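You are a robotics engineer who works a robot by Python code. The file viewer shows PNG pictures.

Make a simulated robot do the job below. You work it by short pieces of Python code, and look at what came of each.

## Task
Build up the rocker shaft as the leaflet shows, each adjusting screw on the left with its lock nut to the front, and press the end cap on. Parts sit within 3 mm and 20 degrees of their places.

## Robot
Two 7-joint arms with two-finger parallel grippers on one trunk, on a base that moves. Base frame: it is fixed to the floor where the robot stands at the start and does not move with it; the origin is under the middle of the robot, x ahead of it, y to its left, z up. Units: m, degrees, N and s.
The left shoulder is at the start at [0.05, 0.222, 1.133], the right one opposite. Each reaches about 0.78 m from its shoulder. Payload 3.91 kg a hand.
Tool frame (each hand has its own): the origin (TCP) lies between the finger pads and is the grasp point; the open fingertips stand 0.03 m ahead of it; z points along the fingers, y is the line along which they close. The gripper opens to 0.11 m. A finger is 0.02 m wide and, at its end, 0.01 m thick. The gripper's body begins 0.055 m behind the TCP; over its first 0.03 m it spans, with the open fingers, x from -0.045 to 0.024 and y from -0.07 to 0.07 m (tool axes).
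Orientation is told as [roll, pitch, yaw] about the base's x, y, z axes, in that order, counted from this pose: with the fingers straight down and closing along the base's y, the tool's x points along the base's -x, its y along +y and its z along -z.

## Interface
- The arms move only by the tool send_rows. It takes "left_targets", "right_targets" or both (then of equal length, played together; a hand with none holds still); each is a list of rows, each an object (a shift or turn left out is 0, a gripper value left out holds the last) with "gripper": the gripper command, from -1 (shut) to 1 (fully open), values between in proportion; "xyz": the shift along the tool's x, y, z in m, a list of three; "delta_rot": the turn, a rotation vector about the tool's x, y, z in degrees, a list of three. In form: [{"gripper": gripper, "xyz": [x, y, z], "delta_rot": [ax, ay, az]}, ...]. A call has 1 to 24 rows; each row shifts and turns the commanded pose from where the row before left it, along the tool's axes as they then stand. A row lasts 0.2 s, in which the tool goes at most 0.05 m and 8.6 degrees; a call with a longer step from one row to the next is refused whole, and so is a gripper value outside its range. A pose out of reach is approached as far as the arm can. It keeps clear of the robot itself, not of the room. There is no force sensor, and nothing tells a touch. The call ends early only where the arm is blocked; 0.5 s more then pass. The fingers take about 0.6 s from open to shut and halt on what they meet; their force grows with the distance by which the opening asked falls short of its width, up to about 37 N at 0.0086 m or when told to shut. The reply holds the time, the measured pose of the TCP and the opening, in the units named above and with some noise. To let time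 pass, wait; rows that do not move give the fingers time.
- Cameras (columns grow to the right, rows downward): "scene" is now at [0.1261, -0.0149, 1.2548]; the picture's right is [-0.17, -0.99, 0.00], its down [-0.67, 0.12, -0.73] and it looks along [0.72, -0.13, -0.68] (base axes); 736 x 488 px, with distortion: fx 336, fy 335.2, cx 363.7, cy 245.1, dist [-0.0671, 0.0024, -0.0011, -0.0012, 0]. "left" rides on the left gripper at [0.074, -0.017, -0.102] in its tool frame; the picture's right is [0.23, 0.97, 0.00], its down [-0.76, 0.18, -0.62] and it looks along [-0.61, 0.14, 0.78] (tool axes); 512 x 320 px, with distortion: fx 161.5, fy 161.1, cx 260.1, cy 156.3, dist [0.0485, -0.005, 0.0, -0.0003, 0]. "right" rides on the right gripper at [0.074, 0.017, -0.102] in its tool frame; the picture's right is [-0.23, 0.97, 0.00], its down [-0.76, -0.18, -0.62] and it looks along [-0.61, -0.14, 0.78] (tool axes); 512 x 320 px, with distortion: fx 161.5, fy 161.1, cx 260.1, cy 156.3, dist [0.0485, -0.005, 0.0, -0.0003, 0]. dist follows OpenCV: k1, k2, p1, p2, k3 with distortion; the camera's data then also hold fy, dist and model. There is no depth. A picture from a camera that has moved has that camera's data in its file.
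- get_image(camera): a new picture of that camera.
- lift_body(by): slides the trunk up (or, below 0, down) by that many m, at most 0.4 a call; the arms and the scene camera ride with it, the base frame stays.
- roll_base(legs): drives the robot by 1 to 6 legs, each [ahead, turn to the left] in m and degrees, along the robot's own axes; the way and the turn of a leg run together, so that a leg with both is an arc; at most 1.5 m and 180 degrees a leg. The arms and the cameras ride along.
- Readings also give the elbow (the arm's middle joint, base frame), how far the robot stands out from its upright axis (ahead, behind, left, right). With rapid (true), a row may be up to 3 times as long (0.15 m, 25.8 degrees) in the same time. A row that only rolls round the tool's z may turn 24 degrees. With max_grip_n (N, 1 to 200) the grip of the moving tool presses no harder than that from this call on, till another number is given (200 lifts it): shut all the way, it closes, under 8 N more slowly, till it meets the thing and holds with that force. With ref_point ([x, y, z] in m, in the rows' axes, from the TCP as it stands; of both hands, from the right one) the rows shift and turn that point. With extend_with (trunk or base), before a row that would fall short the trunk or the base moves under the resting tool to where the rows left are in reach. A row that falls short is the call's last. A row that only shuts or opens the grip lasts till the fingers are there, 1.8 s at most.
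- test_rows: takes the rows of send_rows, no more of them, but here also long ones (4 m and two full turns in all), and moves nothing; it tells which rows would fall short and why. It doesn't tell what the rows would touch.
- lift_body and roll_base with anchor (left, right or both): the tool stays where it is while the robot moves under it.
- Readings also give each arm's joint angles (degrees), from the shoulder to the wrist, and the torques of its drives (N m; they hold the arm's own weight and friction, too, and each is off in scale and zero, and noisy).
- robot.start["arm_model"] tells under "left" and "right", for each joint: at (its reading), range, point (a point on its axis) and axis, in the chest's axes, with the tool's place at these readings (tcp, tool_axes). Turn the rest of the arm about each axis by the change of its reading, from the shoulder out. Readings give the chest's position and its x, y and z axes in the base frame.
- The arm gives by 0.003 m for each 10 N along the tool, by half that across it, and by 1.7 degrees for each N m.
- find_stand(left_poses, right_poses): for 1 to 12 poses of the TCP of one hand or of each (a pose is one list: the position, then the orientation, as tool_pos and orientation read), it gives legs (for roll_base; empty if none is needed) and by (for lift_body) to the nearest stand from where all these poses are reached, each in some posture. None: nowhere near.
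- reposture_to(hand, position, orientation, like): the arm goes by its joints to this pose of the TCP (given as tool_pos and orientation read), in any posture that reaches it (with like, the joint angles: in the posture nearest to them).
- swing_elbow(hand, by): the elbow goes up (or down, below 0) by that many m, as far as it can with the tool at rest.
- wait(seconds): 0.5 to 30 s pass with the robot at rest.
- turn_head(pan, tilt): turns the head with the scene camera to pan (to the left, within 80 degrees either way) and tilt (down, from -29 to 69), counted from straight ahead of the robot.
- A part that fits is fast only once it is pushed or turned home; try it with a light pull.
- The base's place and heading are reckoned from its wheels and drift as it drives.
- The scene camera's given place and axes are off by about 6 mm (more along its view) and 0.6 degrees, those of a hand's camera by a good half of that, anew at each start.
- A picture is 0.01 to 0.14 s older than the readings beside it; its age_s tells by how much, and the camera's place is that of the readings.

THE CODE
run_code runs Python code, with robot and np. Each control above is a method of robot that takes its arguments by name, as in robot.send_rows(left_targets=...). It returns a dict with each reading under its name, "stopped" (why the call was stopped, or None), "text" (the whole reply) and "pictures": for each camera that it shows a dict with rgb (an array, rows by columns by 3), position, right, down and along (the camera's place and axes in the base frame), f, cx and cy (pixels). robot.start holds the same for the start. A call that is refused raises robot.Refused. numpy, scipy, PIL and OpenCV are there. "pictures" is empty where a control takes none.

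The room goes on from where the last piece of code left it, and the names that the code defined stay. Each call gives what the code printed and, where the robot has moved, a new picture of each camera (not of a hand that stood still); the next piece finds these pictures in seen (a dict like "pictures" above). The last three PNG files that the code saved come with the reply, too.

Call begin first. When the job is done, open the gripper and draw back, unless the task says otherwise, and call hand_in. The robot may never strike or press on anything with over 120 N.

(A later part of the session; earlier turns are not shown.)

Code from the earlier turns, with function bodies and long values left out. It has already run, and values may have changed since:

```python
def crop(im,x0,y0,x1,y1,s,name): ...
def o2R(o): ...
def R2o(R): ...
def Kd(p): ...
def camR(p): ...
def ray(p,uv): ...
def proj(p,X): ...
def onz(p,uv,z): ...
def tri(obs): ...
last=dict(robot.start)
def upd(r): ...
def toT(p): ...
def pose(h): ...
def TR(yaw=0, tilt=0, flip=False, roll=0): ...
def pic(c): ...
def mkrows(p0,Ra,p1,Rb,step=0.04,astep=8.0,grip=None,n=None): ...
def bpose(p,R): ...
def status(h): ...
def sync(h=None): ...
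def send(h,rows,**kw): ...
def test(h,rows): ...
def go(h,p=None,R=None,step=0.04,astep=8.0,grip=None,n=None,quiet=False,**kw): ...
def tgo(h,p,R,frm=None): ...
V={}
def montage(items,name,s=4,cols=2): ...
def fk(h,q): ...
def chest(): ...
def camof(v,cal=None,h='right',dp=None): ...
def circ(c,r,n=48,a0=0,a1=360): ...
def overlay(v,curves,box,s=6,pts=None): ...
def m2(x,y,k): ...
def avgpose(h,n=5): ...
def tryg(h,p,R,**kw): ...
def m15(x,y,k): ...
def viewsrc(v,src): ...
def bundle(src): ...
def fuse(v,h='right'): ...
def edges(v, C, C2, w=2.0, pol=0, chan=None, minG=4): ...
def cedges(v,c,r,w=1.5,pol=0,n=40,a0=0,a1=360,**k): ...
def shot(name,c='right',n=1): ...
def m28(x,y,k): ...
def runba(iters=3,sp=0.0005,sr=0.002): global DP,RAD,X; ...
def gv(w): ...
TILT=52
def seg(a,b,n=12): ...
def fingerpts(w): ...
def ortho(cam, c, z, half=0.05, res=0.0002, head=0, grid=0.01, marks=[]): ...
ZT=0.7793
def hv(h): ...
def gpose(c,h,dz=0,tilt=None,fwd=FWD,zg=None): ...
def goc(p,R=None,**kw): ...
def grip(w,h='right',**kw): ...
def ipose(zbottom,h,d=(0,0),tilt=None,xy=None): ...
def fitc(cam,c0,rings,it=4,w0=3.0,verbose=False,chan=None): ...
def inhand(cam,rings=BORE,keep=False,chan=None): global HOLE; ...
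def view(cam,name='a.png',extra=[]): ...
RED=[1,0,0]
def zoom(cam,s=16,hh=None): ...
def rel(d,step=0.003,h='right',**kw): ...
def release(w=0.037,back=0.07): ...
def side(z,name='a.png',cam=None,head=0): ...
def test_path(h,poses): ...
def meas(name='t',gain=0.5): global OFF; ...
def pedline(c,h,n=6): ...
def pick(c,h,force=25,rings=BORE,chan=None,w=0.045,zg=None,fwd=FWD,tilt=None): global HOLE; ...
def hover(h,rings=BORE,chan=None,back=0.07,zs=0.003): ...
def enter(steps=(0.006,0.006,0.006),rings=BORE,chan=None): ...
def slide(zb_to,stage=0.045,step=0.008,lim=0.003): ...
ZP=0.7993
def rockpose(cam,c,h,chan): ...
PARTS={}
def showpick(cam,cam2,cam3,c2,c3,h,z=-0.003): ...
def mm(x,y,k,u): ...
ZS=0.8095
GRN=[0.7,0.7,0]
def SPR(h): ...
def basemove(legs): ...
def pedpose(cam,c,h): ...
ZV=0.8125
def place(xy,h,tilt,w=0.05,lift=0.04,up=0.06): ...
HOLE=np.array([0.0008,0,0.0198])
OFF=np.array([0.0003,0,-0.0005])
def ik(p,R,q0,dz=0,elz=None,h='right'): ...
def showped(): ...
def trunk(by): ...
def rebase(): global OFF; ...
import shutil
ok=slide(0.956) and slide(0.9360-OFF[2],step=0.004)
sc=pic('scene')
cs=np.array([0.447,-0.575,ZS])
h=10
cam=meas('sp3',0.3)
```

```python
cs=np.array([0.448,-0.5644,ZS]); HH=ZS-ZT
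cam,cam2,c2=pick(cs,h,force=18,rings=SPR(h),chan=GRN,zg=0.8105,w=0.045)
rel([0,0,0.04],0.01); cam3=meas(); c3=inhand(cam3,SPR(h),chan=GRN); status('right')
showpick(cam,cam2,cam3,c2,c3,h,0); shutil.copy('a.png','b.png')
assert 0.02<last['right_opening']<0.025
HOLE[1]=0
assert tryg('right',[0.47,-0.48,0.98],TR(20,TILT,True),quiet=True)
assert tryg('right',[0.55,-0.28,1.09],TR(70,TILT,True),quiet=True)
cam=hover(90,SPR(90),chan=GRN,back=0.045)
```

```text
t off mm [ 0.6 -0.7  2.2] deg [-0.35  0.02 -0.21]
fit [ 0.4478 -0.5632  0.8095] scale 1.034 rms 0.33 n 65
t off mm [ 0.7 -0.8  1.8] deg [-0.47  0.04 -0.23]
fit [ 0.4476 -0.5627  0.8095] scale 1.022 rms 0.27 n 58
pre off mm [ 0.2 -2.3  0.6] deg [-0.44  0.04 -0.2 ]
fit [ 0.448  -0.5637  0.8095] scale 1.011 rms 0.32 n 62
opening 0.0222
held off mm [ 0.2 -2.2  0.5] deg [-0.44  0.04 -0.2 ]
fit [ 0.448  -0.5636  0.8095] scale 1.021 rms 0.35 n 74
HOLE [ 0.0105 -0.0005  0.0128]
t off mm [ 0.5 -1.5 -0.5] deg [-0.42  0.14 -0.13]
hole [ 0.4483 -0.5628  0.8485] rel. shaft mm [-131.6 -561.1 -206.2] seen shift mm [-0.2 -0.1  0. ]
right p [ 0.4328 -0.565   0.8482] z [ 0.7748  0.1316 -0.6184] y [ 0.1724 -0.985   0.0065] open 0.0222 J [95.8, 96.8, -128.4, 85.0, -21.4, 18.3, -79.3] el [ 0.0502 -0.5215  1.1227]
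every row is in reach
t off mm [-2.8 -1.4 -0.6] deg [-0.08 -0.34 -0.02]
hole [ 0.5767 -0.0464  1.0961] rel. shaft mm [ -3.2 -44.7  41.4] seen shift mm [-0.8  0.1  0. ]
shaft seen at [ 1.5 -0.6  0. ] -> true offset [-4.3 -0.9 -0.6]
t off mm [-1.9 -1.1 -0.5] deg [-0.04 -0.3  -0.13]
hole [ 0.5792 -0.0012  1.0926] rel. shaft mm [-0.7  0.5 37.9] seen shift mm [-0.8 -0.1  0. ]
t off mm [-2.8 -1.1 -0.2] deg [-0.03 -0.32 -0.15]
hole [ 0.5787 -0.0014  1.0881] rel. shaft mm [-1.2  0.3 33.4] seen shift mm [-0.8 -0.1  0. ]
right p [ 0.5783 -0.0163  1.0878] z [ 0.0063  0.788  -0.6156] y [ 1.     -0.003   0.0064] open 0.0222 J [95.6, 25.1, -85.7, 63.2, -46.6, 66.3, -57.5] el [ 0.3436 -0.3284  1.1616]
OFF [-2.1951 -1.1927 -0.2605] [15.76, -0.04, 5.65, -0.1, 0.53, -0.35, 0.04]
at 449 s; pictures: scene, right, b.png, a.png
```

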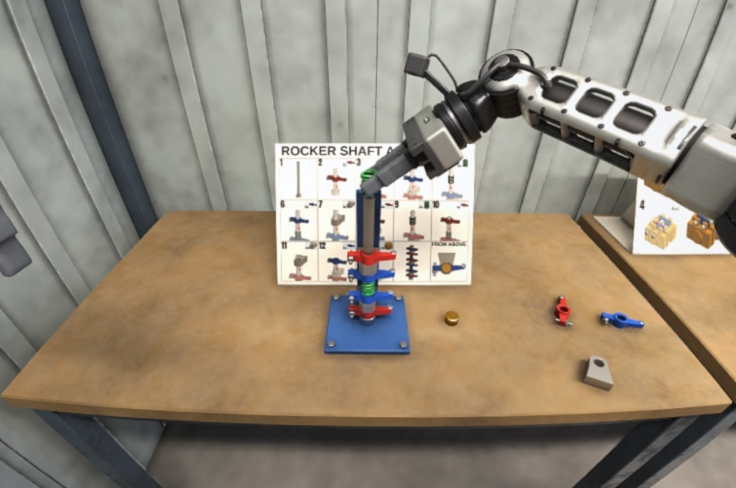

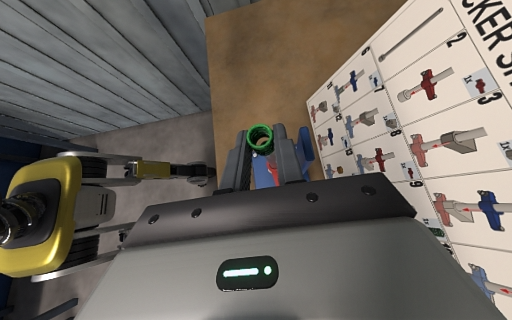

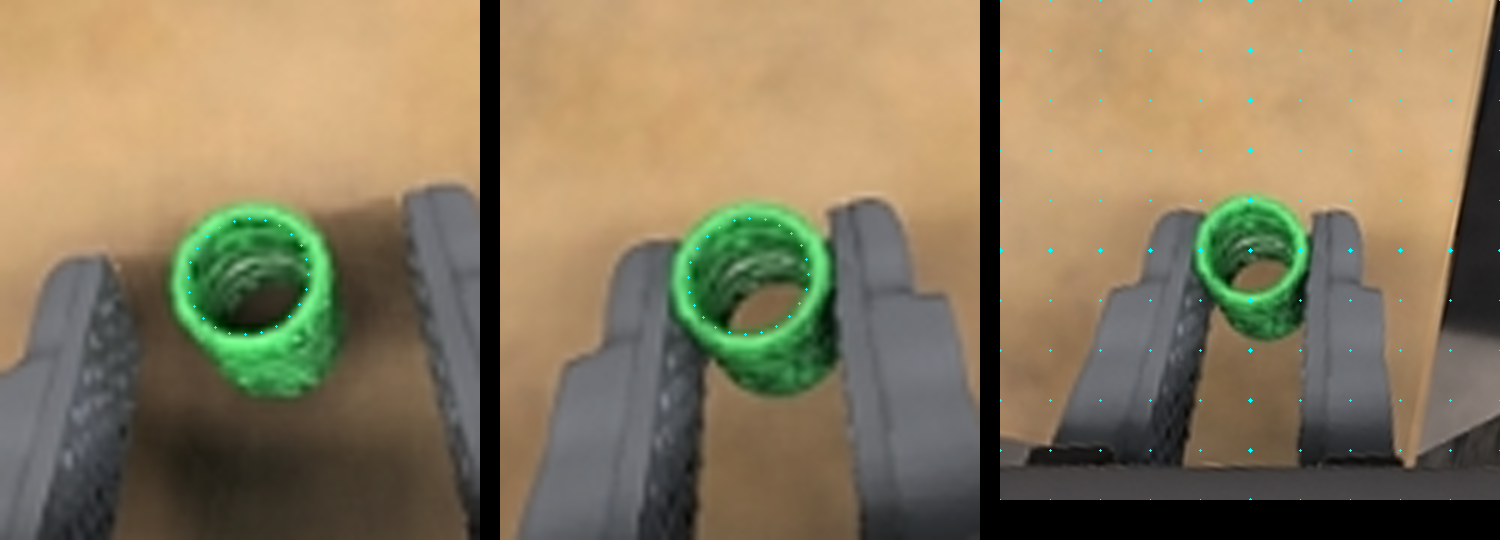

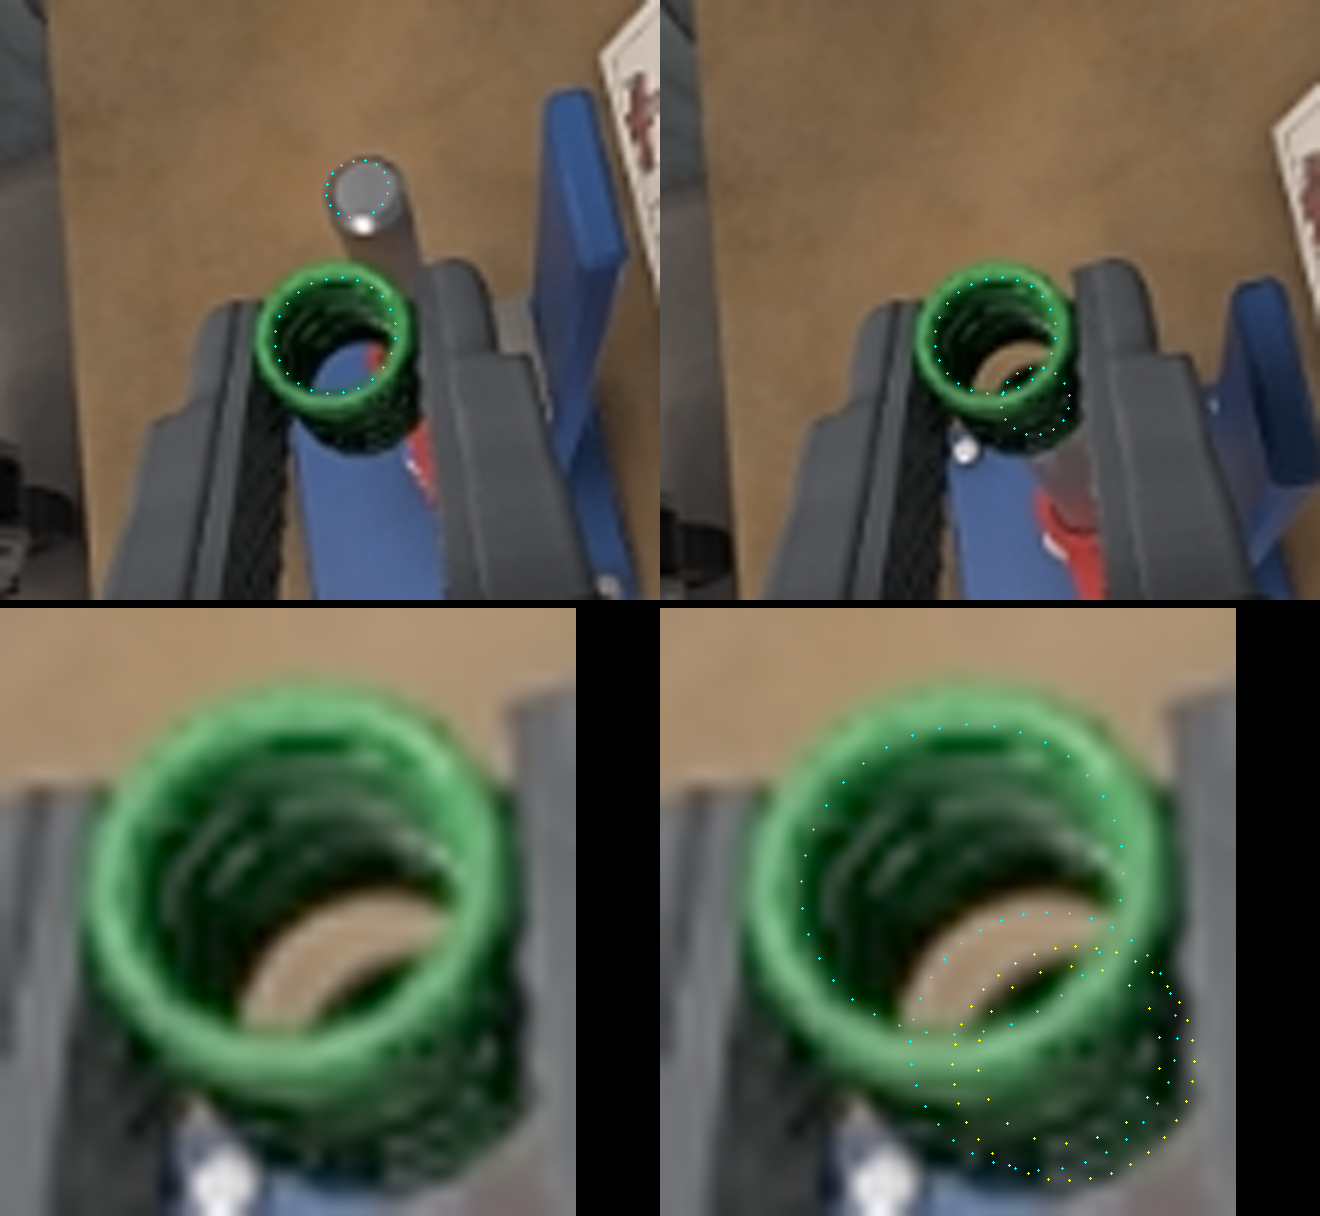

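```python
rel([0.0016,-0.0007,-0.001]); cam=meas(gain=0.3); montage(zoom(cam,12),'b.png',1); cam=enter((0.005,0.008,0.010,0.010),SPR(90),chan=GRN)
```

```text
t off mm [-2.6 -1.1  0.7] deg [-0.04 -0.34 -0.05]
t off mm [-0.9 -0.3 -0.2] deg [ 0.04 -0.27 -0.01]
hole [ 0.5822 -0.0014  1.0821] rel. shaft mm [ 2.3  0.3 27.4] seen shift mm [-1. -0.  0.]
   tq [14.84, 0.68, 4.98, -0.29, 0.24, -0.37, 0.01] 0.0222
t off mm [-2.2  0.2 -0.4] deg [-0.04 -0.3  -0.04]
hole [ 0.5809 -0.0009  1.0738] rel. shaft mm [ 1.   0.8 19.1] seen shift mm [-0.9 -0.1  0. ]
   tq [15.79, -0.14, 5.69, -0.07, 0.49, -0.41, 0.02] 0.0222
t off mm [-2.  -0.7  0.7] deg [ 0.02 -0.18  0.09]
hole [ 0.581  -0.0018  1.0649] rel. shaft mm [ 1.1 -0.1 10.2] seen shift mm [-0.9 -0.2  0. ]
   tq [15.19, 1.33, 5.02, -0.79, 0.08, -0.33, 0.01] 0.0222
t off mm [-2.4 -1.   2. ] deg [ 0.02 -0.25  0.07]
hole [ 0.5807 -0.0021  1.0562] rel. shaft mm [ 0.8 -0.4  1.5] seen shift mm [-0.7 -0.2  0. ]
   tq [15.28, 1.6, 5.17, -0.78, 0.07, -0.35, 0.04] 0.0222
at 457 s; pictures: scene, right, b.png, a.png
```

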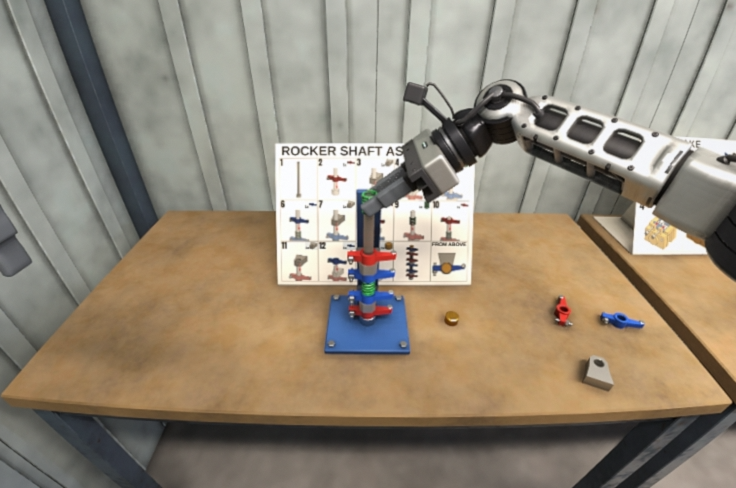

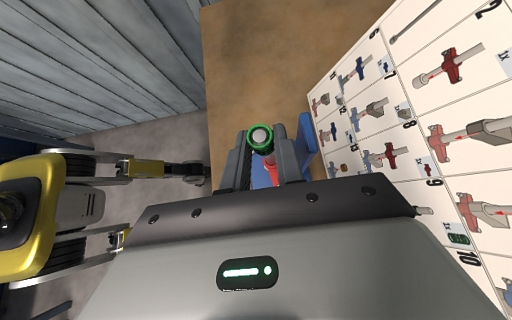

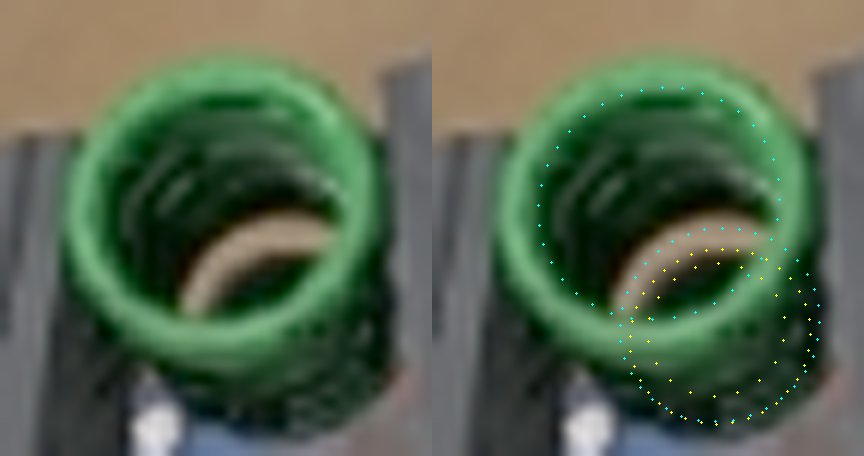

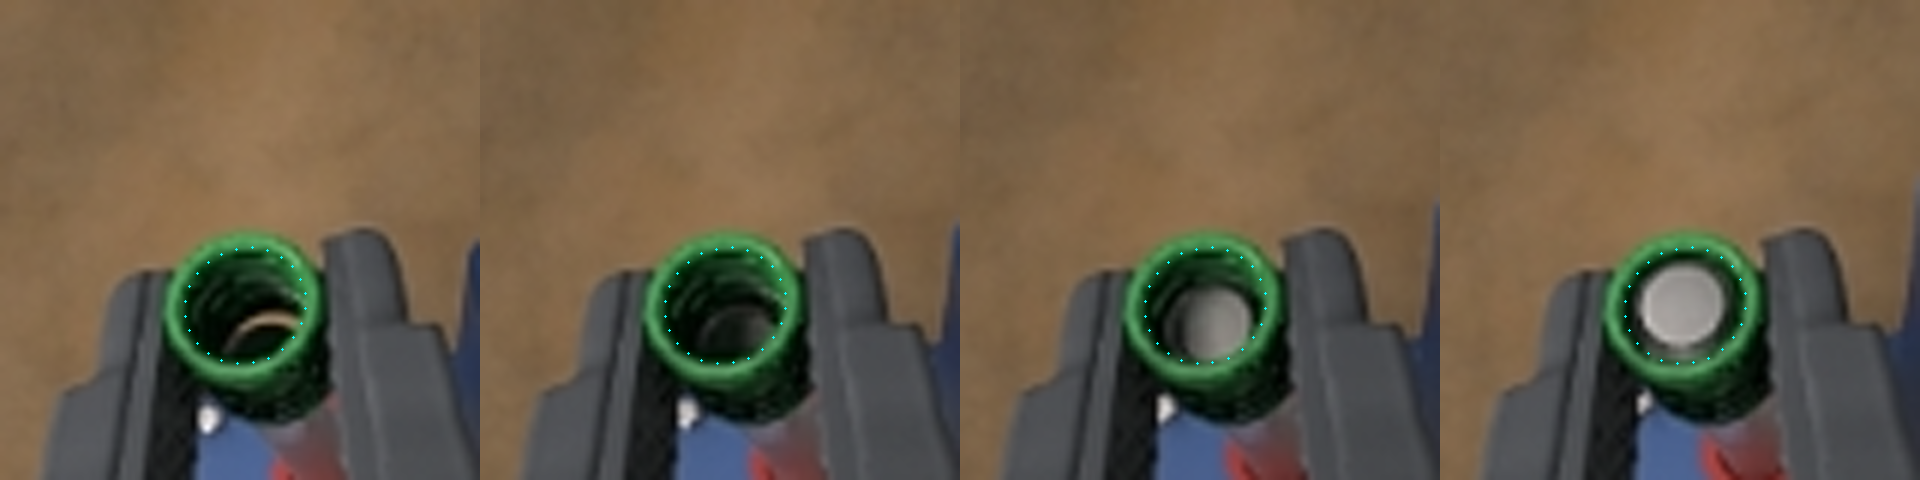

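```python
rel([-0.0004,0.0002,0])
ok=slide(0.974) and slide(0.9540-OFF[2],step=0.004)
if ok:
    release(0.034); cam=meas('put8',0.3); side(0.97,cam=None)
    c,h=PARTS['red3']; c=c+[0.005,0.002,0]; kwv=dict(tilt=0,fwd=0.0,zg=ZV)
    print(test_path('right',[([0.57,-0.22,1.0],TR(100,30,True)),gpose(c,h,0.06,**kwv),gpose(c,h,**kwv),gpose(c,h,0.03,**kwv),gpose(c+[0,0.06,0],45,0.03,**kwv)]))
status('right')
```

```text
t off mm [-2.3 -1.2 -0. ] deg [-0.09 -0.28 -0.08]
   zb 0.9791 tq [16.03, -0.44, 5.85, 0.61, 0.53, -0.31, 0.02] open 0.0222
t off mm [-1.7  0.1  0.4] deg [-0.07 -0.32  0.01]
   zb 0.9740 tq [15.01, 0.79, 5.33, 0.14, 0.29, -0.07, 0.04] open 0.0222
t off mm [-1.8 -1.5  0.2] deg [-0.08 -0.3   0.03]
   zb 0.9535 tq [15.11, 1.05, 5.04, -0.01, 0.2, -0.04, 0.03] open 0.0222
opening 0.0342
put8 off mm [-2.8 -3.  -0.5] deg [-0.14  0.05 -0.02]
every row is in reach
right p [ 0.5805 -0.0751  1.026 ] z [-0.      0.7869 -0.617 ] y [1. 0. 0.] open 0.0342 J [87.8, 32.7, -84.2, 65.8, -47.9, 66.8, -65.2] el [ 0.3281 -0.3658  1.1262]
at 466 s; pictures: scene, right, b.png, a.png
```

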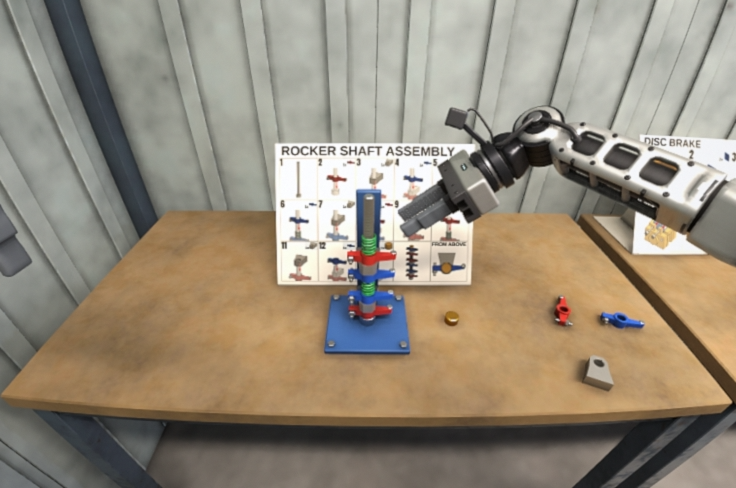

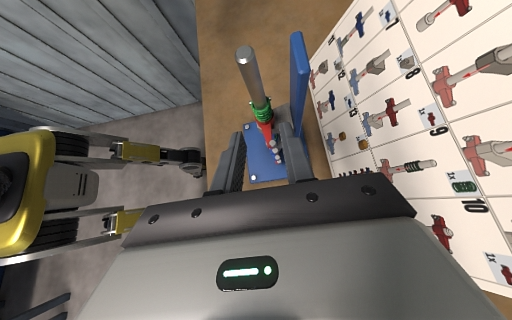

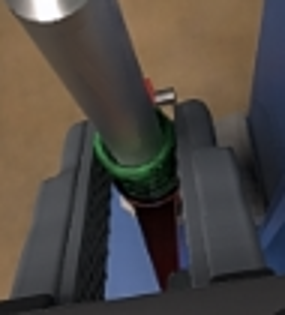

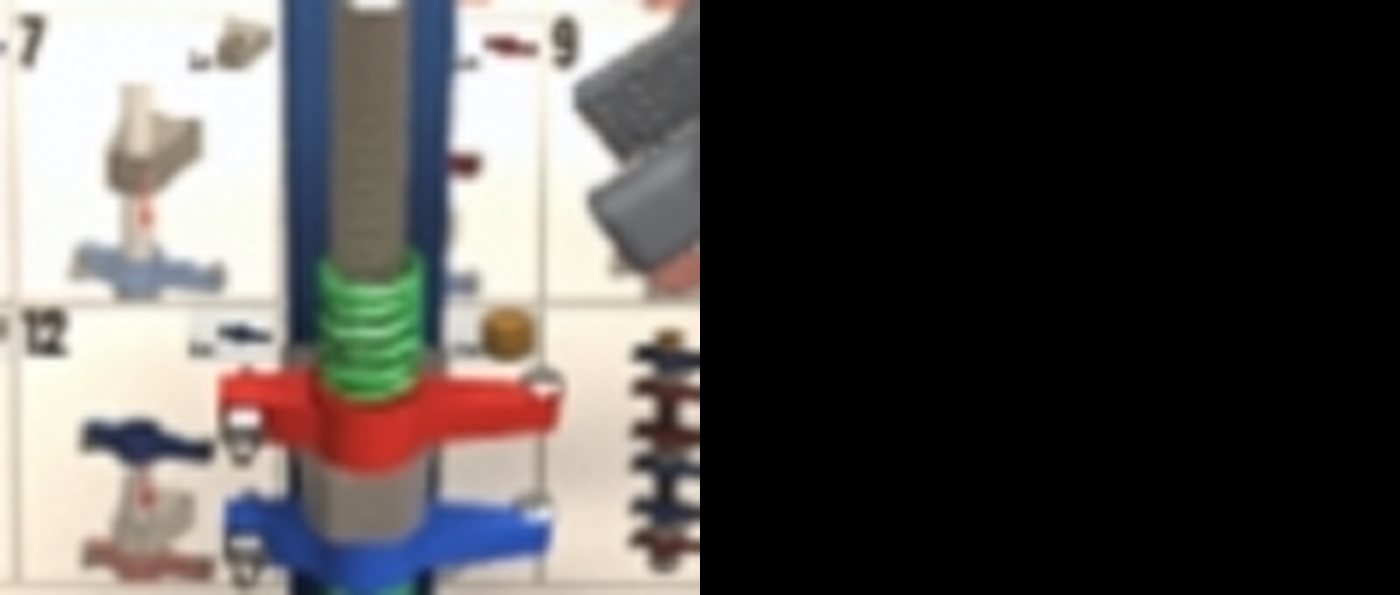

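```python
HH=0.018
assert tryg('right',[0.57,-0.22,1.0],TR(100,30,True),quiet=True,grip=gv(0.045))
assert tryg('right',*gpose(c,h,0.06,**kwv),quiet=True)
cam=meas(); c,h=rockpose(cam,c,h,RED); status('right')
cam,cam2,c2=pick(c,h,force=25,chan=RED,**kwv)
rel([0,0,0.035],0.012); cam3=meas(); c3=inhand(cam3,chan=RED); showpick(cam,cam2,cam3,c2,c3,h)
assert 0.024<last['right_opening']<0.028
d4=np.array([0.57,-0.27])
cam=place(d4,60,0,w=0.045); PARTS['red3']=rockpose(cam,d4,60,RED); status('right')
for xy,hh in(((0.58,-0.39),-15),((0.58,-0.39),-30),((0.55,-0.39),-20)): print(xy,hh,ik(*gpose(xy,hh),[85,50,-115,85,-140,45,80],0,1.10))
```

```text
t off mm [-1.5 -1.4 -0.8] deg [-0.29 -0.31  0.15]
fit [ 0.6061 -0.3914  0.7973] scale 0.981 rms 0.20 n 41
fit [ 0.6448 -0.4053  0.7942] scale 1.056 rms 0.36 n 41
rocker [ 0.6061 -0.3914  0.7973] heading 153.4 arm 0.0411
right p [ 0.6053 -0.3926  0.8712] z [ 0.007  -0.0055 -1.    ] y [ 0.4571  0.8894 -0.0017] open 0.0451 J [85.8, 36.0, -99.2, 37.6, -83.1, 79.9, -151.0] el [ 0.3212 -0.3821  1.1073]
t off mm [-0.5 -2.   0.9] deg [-0.24  0.19  0.17]
fit [ 0.6071 -0.392   0.7973] scale 0.982 rms 0.17 n 41
t off mm [-1.3 -1.9  0.8] deg [-0.26  0.22  0.14]
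fit [ 0.6054 -0.3911  0.7973] scale 0.971 rms 0.29 n 41
pre off mm [-0.  -1.1  0.8] deg [-0.25  0.21  0.15]
fit [ 0.6073 -0.3907  0.7973] scale 0.981 rms 0.30 n 41
opening 0.0266
held off mm [ 0.  -2.5  0.8] deg [-0.23  0.19  0.14]
fit [ 0.607  -0.3929  0.7973] scale 1.000 rms 0.31 n 32
HOLE [-0.0008 -0.0007  0.0154]
t off mm [-2.3 -2.9  1. ] deg [-0.24  0.16  0.12]
hole [ 0.6047 -0.3934  0.8325] rel. shaft mm [  24.8 -391.7 -222.2] seen shift mm [-0.4  1.2  0. ]
t off mm [-2.  -0.2 -0.3] deg [-0.2  -0.09  0.01]
t off mm [-0.7 -2.3  1.2] deg [-0.24 -0.14  0.04]
hole [ 0.571  -0.271   0.8045] rel. shaft mm [  -8.9 -269.3 -250.2] seen shift mm [ 0.2 -0.6  0. ]
t off mm [ 0.1 -2.2  0.6] deg [-0.27 -0.11  0.04]
opening 0.0455
t off mm [-1.9 -3.4  0.6] deg [-0.26 -0.1  -0.  ]
fit [ 0.5706 -0.2721  0.7973] scale 1.013 rms 0.12 n 41
fit [ 0.5541 -0.3102  0.7942] scale 1.015 rms 0.22 n 41
rocker [ 0.5706 -0.2721  0.7973] heading 59.8 arm 0.0415
right p [ 0.5704 -0.2707  0.8727] z [ 0.0013 -0.0048 -1.    ] y [ 0.866  -0.5     0.0035] open 0.0455 J [89.2, 37.9, -102.6, 67.1, -85.7, 77.7, -30.9] el [ 0.3172 -0.3859  1.1212]
(0.58, -0.39) -15 (array([  83.,   60., -121.,   95., -169.,   42.,  105.]), 0.0)
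(0.58, -0.39) -30 (array([  84.,   53., -123.,   93., -161.,   57.,  114.]), 0.0)
(0.55, -0.39) -20 (array([  82.,   63., -122.,  101., -171.,   50.,  109.]), 0.0)
at 487 s; pictures: scene, right, a.png
```

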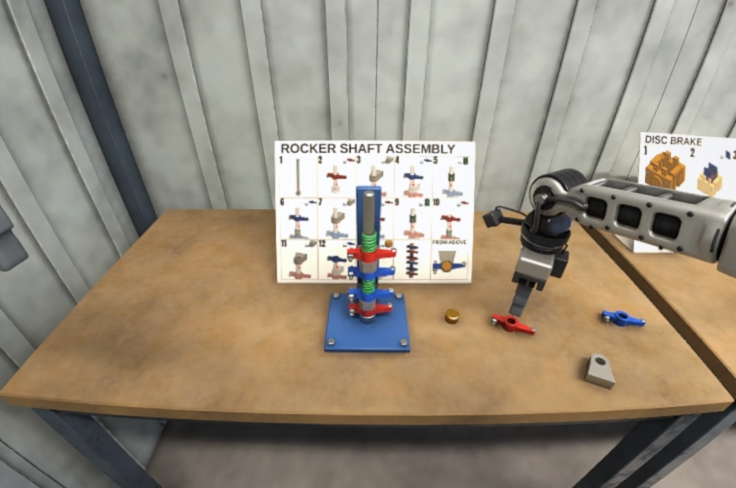

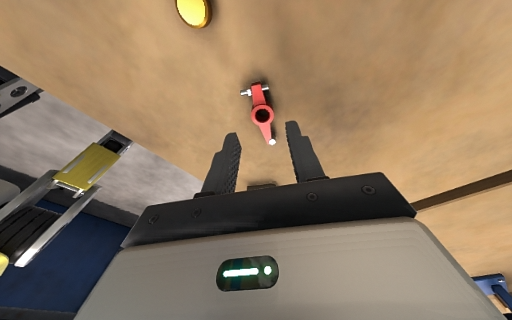

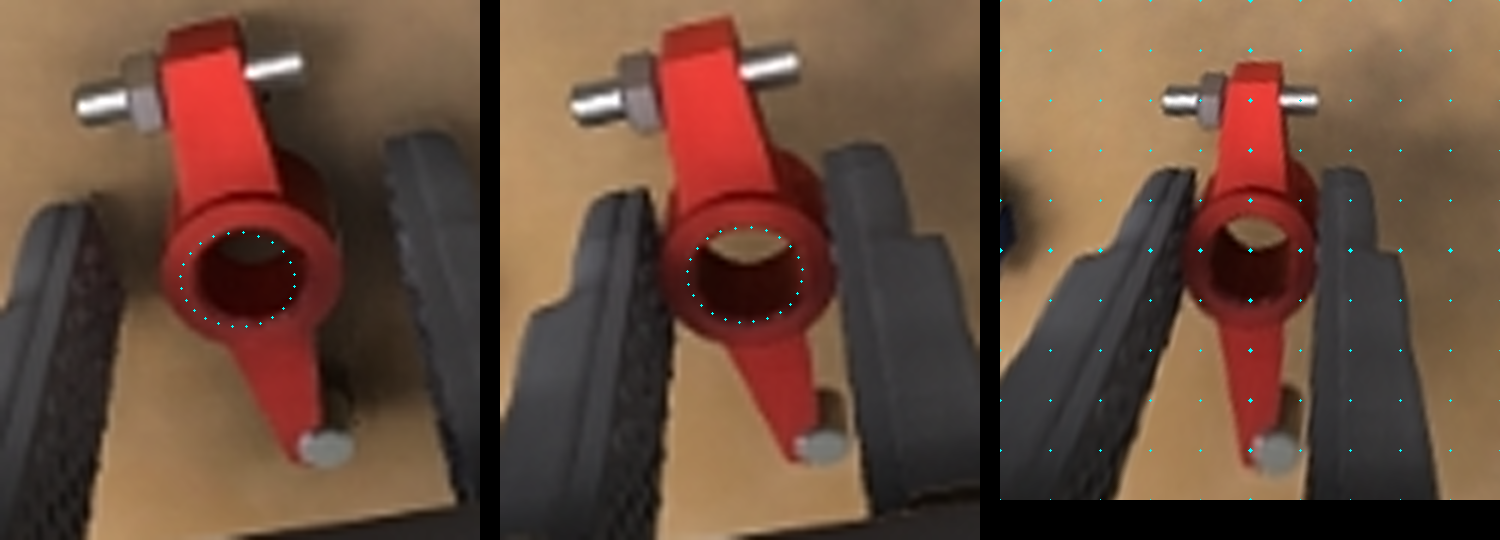

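```python
c,h=PARTS['red3']; TOP=np.array([0.5804,-0.0017,1.0547])
assert tryg('right',*gpose(c,h,0.06),quiet=True); meas()
cam,cam2,c2=pick(c,h,force=25,chan=RED)
rel([0,0,0.04],0.012); cam3=meas(); c3=inhand(cam3,chan=RED); status('right')
showpick(cam,cam2,cam3,c2,c3,h); shutil.copy('a.png','b.png')
assert 0.024<last['right_opening']<0.028
HOLE[1]=0
cam=hover(90,chan=RED,back=0.062)
```

```text
t off mm [-1.9 -2.9 -0.2] deg [ 0.02 -0.09  0.18]
t off mm [-3.3 -2.  -0.9] deg [-0.09 -0.15  0.14]
fit [ 0.5712 -0.2705  0.7973] scale 0.982 rms 0.35 n 40
t off mm [-2.1 -2.1 -0.1] deg [-0.08 -0.16  0.17]
fit [ 0.5707 -0.2705  0.7973] scale 0.996 rms 0.28 n 41
pre off mm [-0.3 -2.4  0.2] deg [-0.01 -0.17  0.17]
fit [ 0.5715 -0.2709  0.7973] scale 0.983 rms 0.28 n 41
opening 0.0266
held off mm [-0.2 -2.3  0.3] deg [-0.01 -0.17  0.17]
fit [ 0.5728 -0.2714  0.7973] scale 0.971 rms 0.27 n 38
HOLE [0.0002 0.0004 0.0192]
t off mm [ 0.8 -2.9  1.6] deg [-0.07 -0.16  0.24]
hole [ 0.5738 -0.2719  0.8386] rel. shaft mm [  -6.6 -270.2 -216.1] seen shift mm [-0.4 -0.3  0. ]
right p [ 0.5652 -0.2843  0.8504] z [ 0.395   0.6819 -0.6157] y [ 0.8666 -0.499   0.0032] open 0.0266 J [62.8, 59.2, -80.2, 74.2, -47.4, 44.1, -74.1] el [ 0.2197 -0.4689  1.0554]
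every row is in reach
t off mm [-1.8 -2.8 -0.5] deg [-0.06 -0.15  0.13]
hole [ 0.5786 -0.0639  1.0833] rel. shaft mm [ -1.8 -62.2  28.6] seen shift mm [-0.7 -0.2  0. ]
shaft seen at [ 0.7 -0.7  0. ] -> true offset [-2.5 -2.1 -0.5]
t off mm [-3.1 -0.2  0.1] deg [-0.08 -0.07  0.07]
hole [0.5782 0.0007 1.0806] rel. shaft mm [-2.2  2.4 25.9] seen shift mm [-0.7 -0.1  0. ]
t off mm [-3.1 -1.  -0.9] deg [-0.08 -0.14  0.03]
hole [ 0.5793 -0.0013  1.0747] rel. shaft mm [-1.1  0.4 20. ] seen shift mm [0. 0. 0.]
right p [ 0.5799 -0.0157  1.0861] z [ 0.0007  0.7869 -0.617 ] y [1.     0.0007 0.0022] open 0.0266 J [89.9, 24.0, -75.1, 62.8, -56.0, 70.4, -54.3] el [ 0.3486 -0.3256  1.1412]
OFF [-2.5186 -1.2429 -0.3523] [16.68, 0.19, 6.01, 0.82, 0.65, -0.5, 0.03]
at 504 s; pictures: scene, right, b.png, a.png
```

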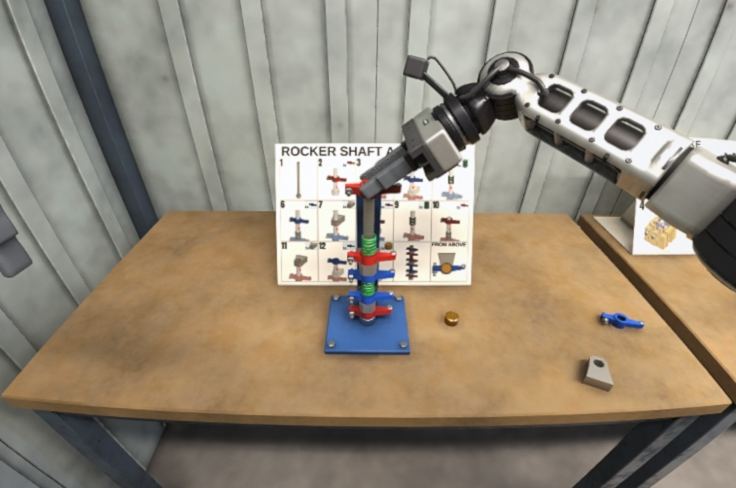

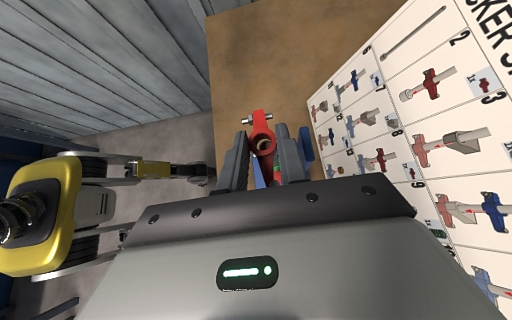

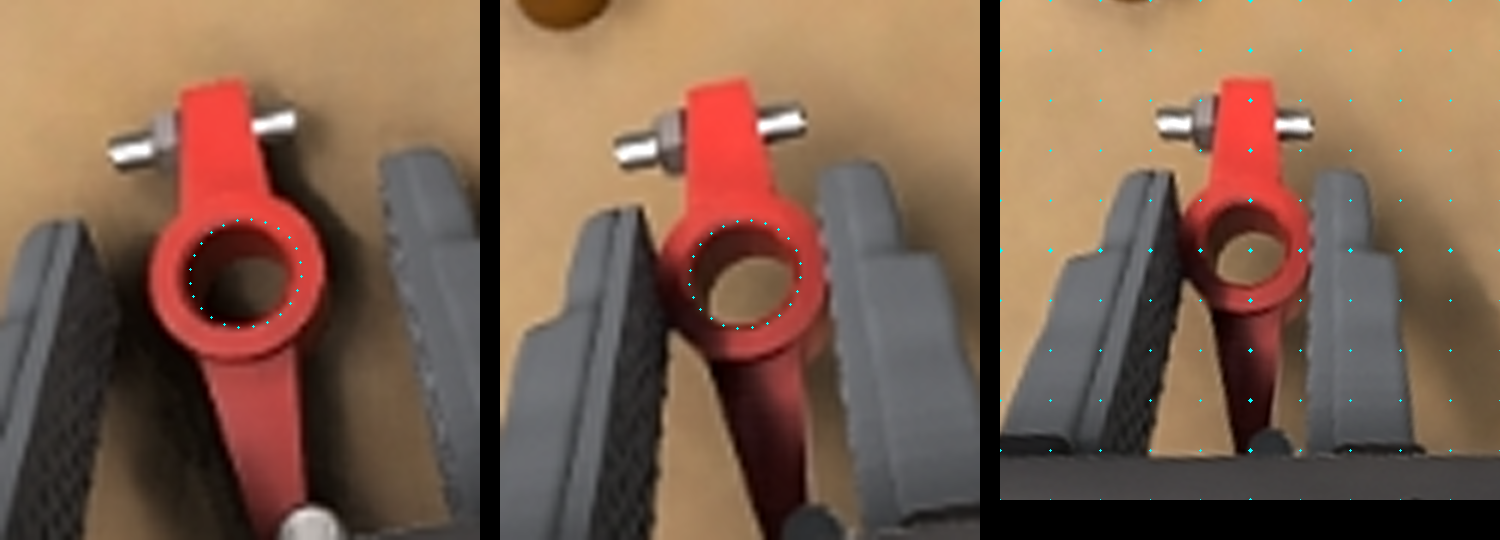

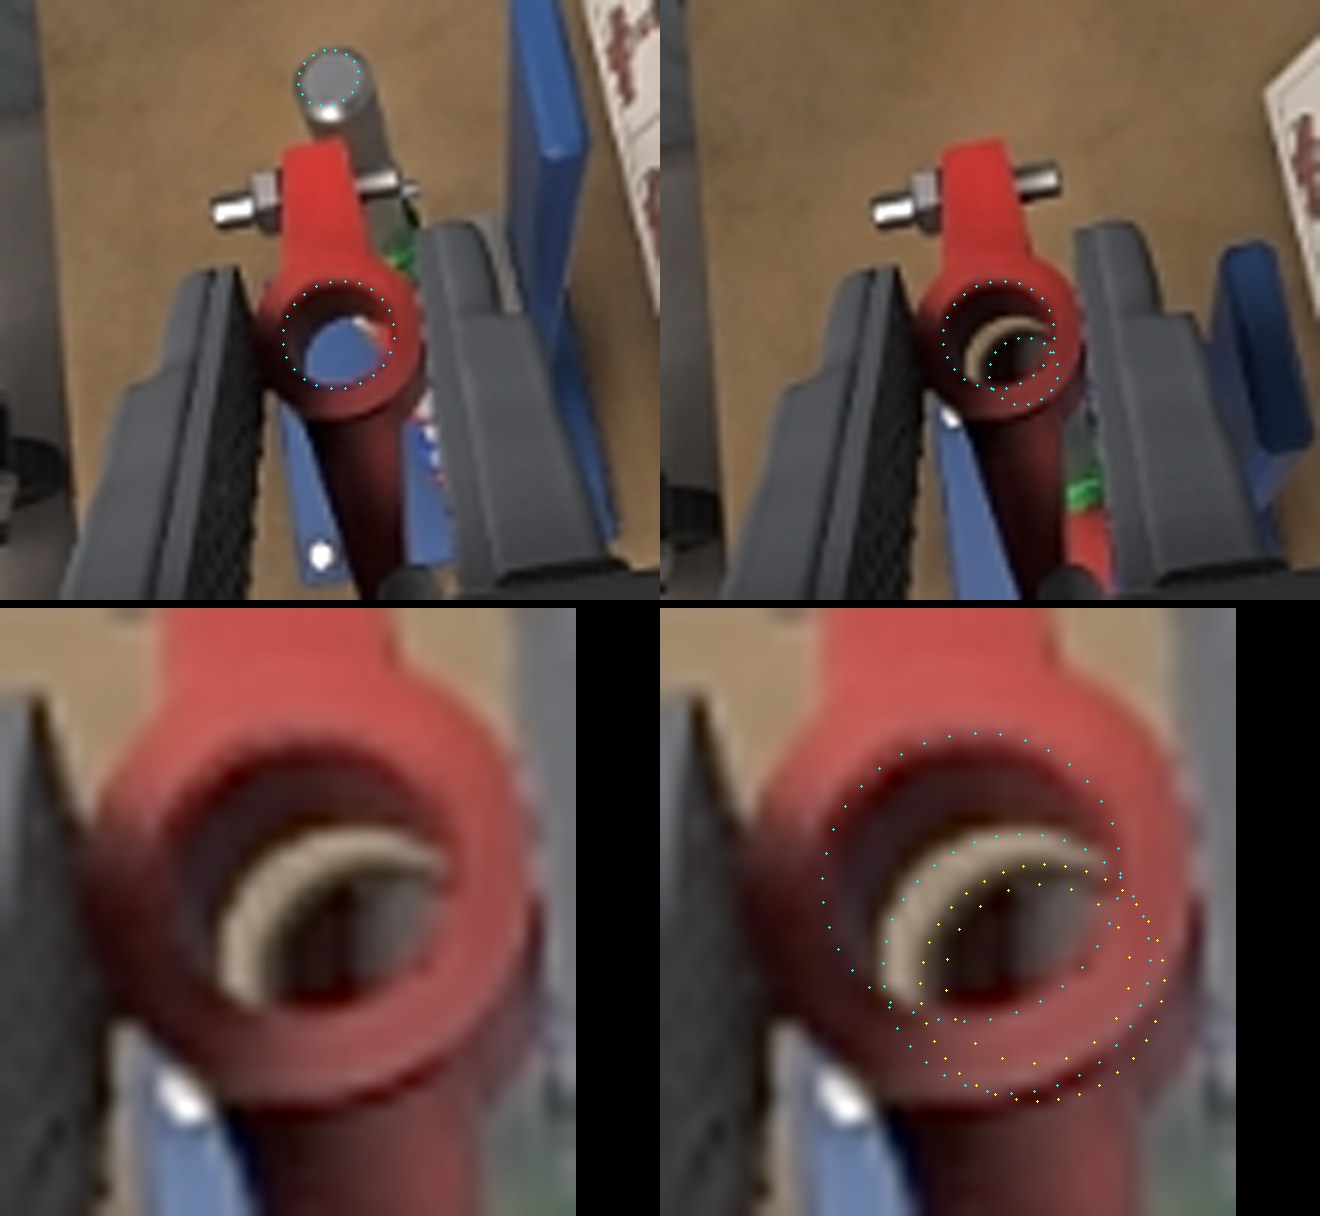

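```python
rel([0.0008,-0.0001,0]); cam=enter((0.006,0.006,0.008),chan=RED)
```

```text
t off mm [-2.  -0.6 -0.2] deg [-0.09 -0.06  0.05]
hole [ 0.5812 -0.001   1.0693] rel. shaft mm [ 0.8  0.7 14.6] seen shift mm [-0.2 -0.3  0. ]
   tq [16.27, -0.02, 5.97, 0.9, 0.63, -0.53, 0.03] 0.0266
t off mm [-2.7 -1.9 -2.4] deg [ 0.02 -0.15 -0.01]
hole [ 0.5805 -0.0022  1.0611] rel. shaft mm [ 0.1 -0.5  6.4] seen shift mm [-0.5 -0.3  0. ]
   tq [15.92, 0.58, 5.67, 0.74, 0.45, -0.25, 0.04] 0.0266
t off mm [-2.6 -1.3 -0. ] deg [-0.01 -0.1  -0.  ]
hole [ 0.5806 -0.0017  1.0555] rel. shaft mm [0.2 0.  0.8] seen shift mm [-0.9 -0.2  0. ]
   tq [16.11, 0.59, 5.77, 0.36, 0.37, -0.37, 0.03] 0.0266
at 509 s; pictures: scene, right, a.png
```

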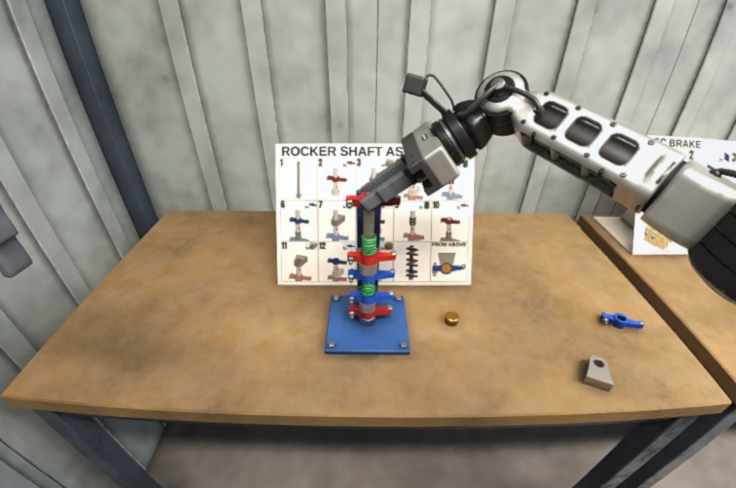

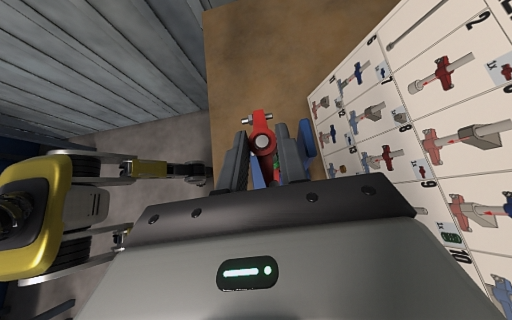

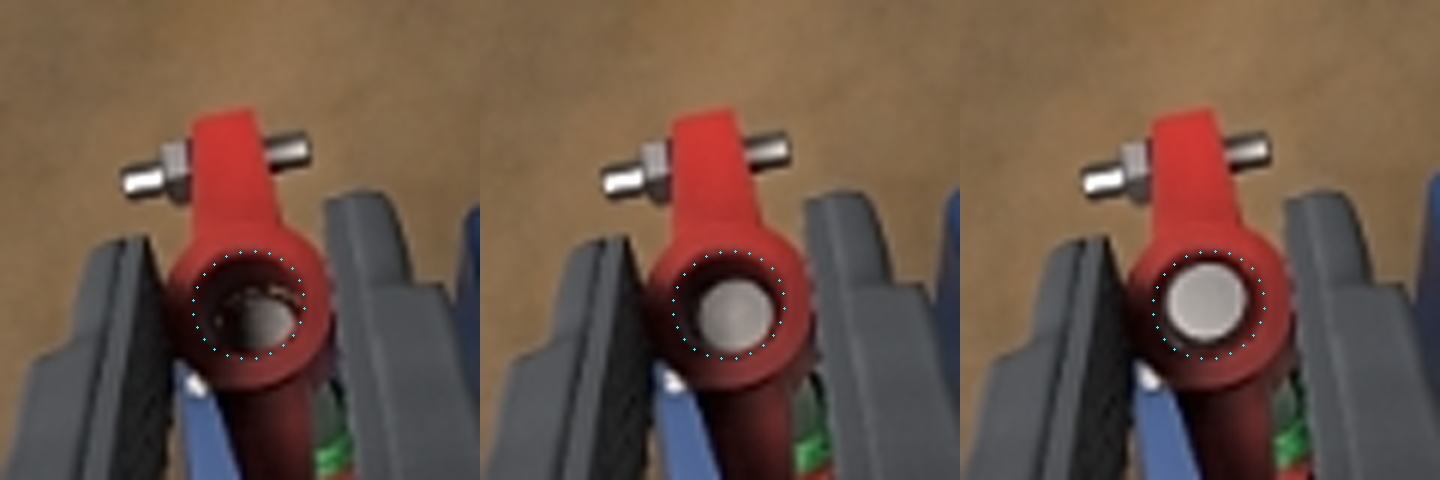

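```python
ok=slide(1.005) and slide(0.9860-OFF[2],step=0.004)
if ok:
    release(0.037); cam=meas('put9',0.3); side(1.001,cam=cam)
for xy,hh in(((0.58,-0.27),-25),((0.59,-0.27),-35),((0.57,-0.29),-40),((0.57,-0.29),55)): print(xy,hh,ik(*gpose(xy,hh),[85,50,-115,85,-140,45,80] if hh<0 else [63,59,-80,74,-47,44,-74],0,1.08))
k=camof(V['sv4']); PARTS['ped2']=pedpose(k,np.array([0.52+0.0006*(250-317),-0.45+0.0006*(250-155)]),156)
```

```text
t off mm [-1.6 -0.6 -1.9] deg [-0.1  -0.01  0.13]
   zb 1.0050 tq [17.33, 0.53, 6.38, 0.32, 0.44, -0.89, 0.05] open 0.0266
t off mm [-1.7 -1.  -1.5] deg [ 0.02 -0.02  0.18]
   zb 0.9869 tq [15.96, 1.76, 5.67, 0.15, 0.17, -0.56, 0.04] open 0.0266
opening 0.0375
put9 off mm [-3.2 -1.3 -0.3] deg [-0.01 -0.07  0.18]
(0.58, -0.27) -25 (array([  78.,   41., -115.,   96., -162.,   69.,  114.]), 0.0)
(0.59, -0.27) -35 (array([  79.,   35., -116.,   89., -155.,   75.,  119.]), 0.0)
(0.57, -0.29) -40 (array([  79.,   37., -116.,   93., -154.,   79.,  122.]), 0.0)
(0.57, -0.29) 55 (array([  73.,   58., -107.,   70.,  -19.,   34.,  -94.]), 0.0)
fit [ 0.4795 -0.3935  0.7993] scale 1.003 rms 0.09 n 41
pedestal [ 0.4795 -0.3935  0.7993] heading 154.5 rms 0.24
at 516 s; pictures: scene, right, b.png, a.png
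```

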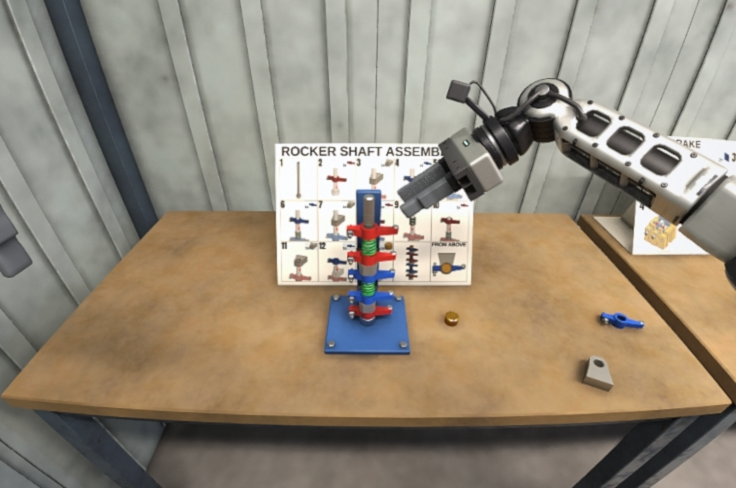

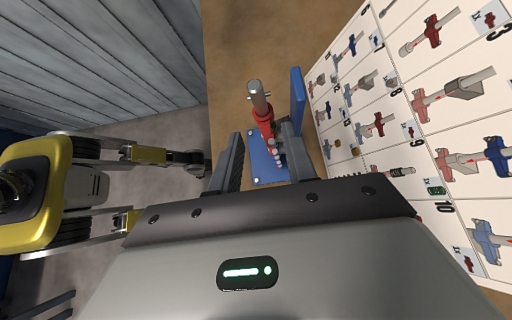

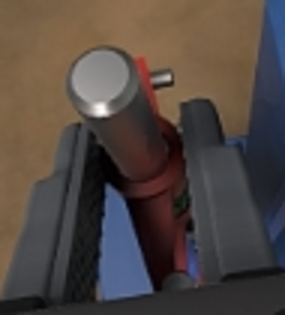

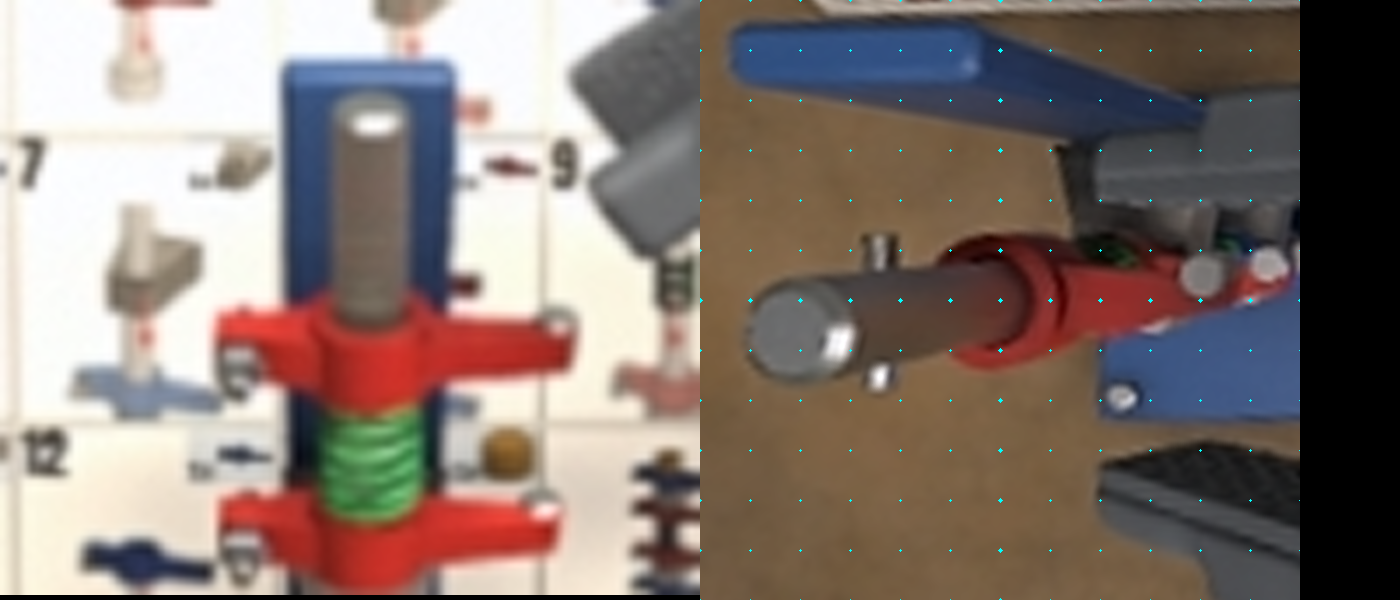

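```python
c,h=PARTS['ped2']; HH=0.020; kwp=dict(tilt=0,fwd=-0.0035,zg=ZV)
print(test_path('right',[([0.55,-0.22,1.03],TR(100,30,True)),gpose(c,h,0.06,**kwp),gpose(c,h,**kwp),gpose(c,h,0.04,**kwp),gpose(d4,60,0.04,**kwp)]))
assert tryg('right',[0.55,-0.22,1.03],TR(100,30,True),quiet=True,grip=gv(0.055))
assert tryg('right',*gpose(c,h,0.06,**kwp),quiet=True)
cam=meas(); c,h=pedpose(cam,c,h); status('right')
cam,cam2,c2=pick(c,h,force=30,w=0.055,**kwp)
rel([0,0,0.035],0.012); cam3=meas(); c3=inhand(cam3); showpick(cam,cam2,cam3,c2,c3,h,0)
assert 0.028<last['right_opening']<0.034
cam=place(d4,60,0,w=0.05); PARTS['ped2']=pedpose(cam,d4,60); status('right')
```

```text
every row is in reach
t off mm [ 0.7 -3.2  2. ] deg [-0.06  0.09  0.22]
fit [ 0.4787 -0.3943  0.7993] scale 1.004 rms 0.20 n 41
pedestal [ 0.4787 -0.3943  0.7993] heading 154.8 rms 0.12
right p [ 0.4772 -0.394   0.8742] z [-0.0023 -0.0008 -1.    ] y [ 0.4274  0.9041 -0.0017] open 0.0554 J [77.8, 65.7, -86.9, 87.8, -94.8, 81.8, -132.2] el [ 0.204  -0.4854  1.1064]
t off mm [-0.  -5.8  2.5] deg [-0.07  0.11 -0.04]
fit [ 0.4781 -0.3949  0.7993] scale 0.990 rms 0.23 n 41
t off mm [ 0.4 -3.4 -0.8] deg [-0.08  0.13 -0.03]
fit [ 0.4776 -0.3932  0.7993] scale 0.979 rms 0.38 n 40
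pre off mm [ 0.2 -3.   0.2] deg [-0.06  0.1  -0.06]
fit [ 0.478  -0.3932  0.7993] scale 0.984 rms 0.40 n 38
opening 0.0312
held off mm [ 0.2 -3.1  0.1] deg [-0.05  0.1  -0.06]
fit [ 0.4784 -0.3933  0.7993] scale 1.007 rms 0.52 n 41
HOLE [-0.0043 -0.0004  0.013 ]
t off mm [-0.7 -3.8  0.2] deg [ 0.02  0.06 -0.07]
hole [ 0.4775 -0.394   0.8344] rel. shaft mm [-102.9 -392.3 -220.3] seen shift mm [-0.8  0.5  0. ]
t off mm [-2.7 -3.5  0.5] deg [-0.36 -0.02 -0.18]
t off mm [-1.2 -3.7  0.5] deg [-0.37 -0.02 -0.11]
hole [ 0.5703 -0.2703  0.8058] rel. shaft mm [ -10.1 -268.6 -248.9] seen shift mm [-0.1 -0.4  0. ]
t off mm [-0.7 -2.6  0.1] deg [-0.27 -0.07 -0.11]
opening 0.0501
t off mm [-0.1 -1.  -0.9] deg [-0.27 -0.12 -0.12]
fit [ 0.5703 -0.2695  0.7993] scale 1.019 rms 0.15 n 41
pedestal [ 0.5703 -0.2695  0.7993] heading 59.8 rms 0.14
right p [ 0.5731 -0.2629  0.8718] z [ 0.0013 -0.0048 -1.    ] y [ 0.8652 -0.5015  0.0035] open 0.0501 J [79.8, 37.1, -84.9, 66.1, -97.3, 85.7, -30.7] el [ 0.3151 -0.3863  1.0875]
at 537 s; pictures: scene, right, a.png
```

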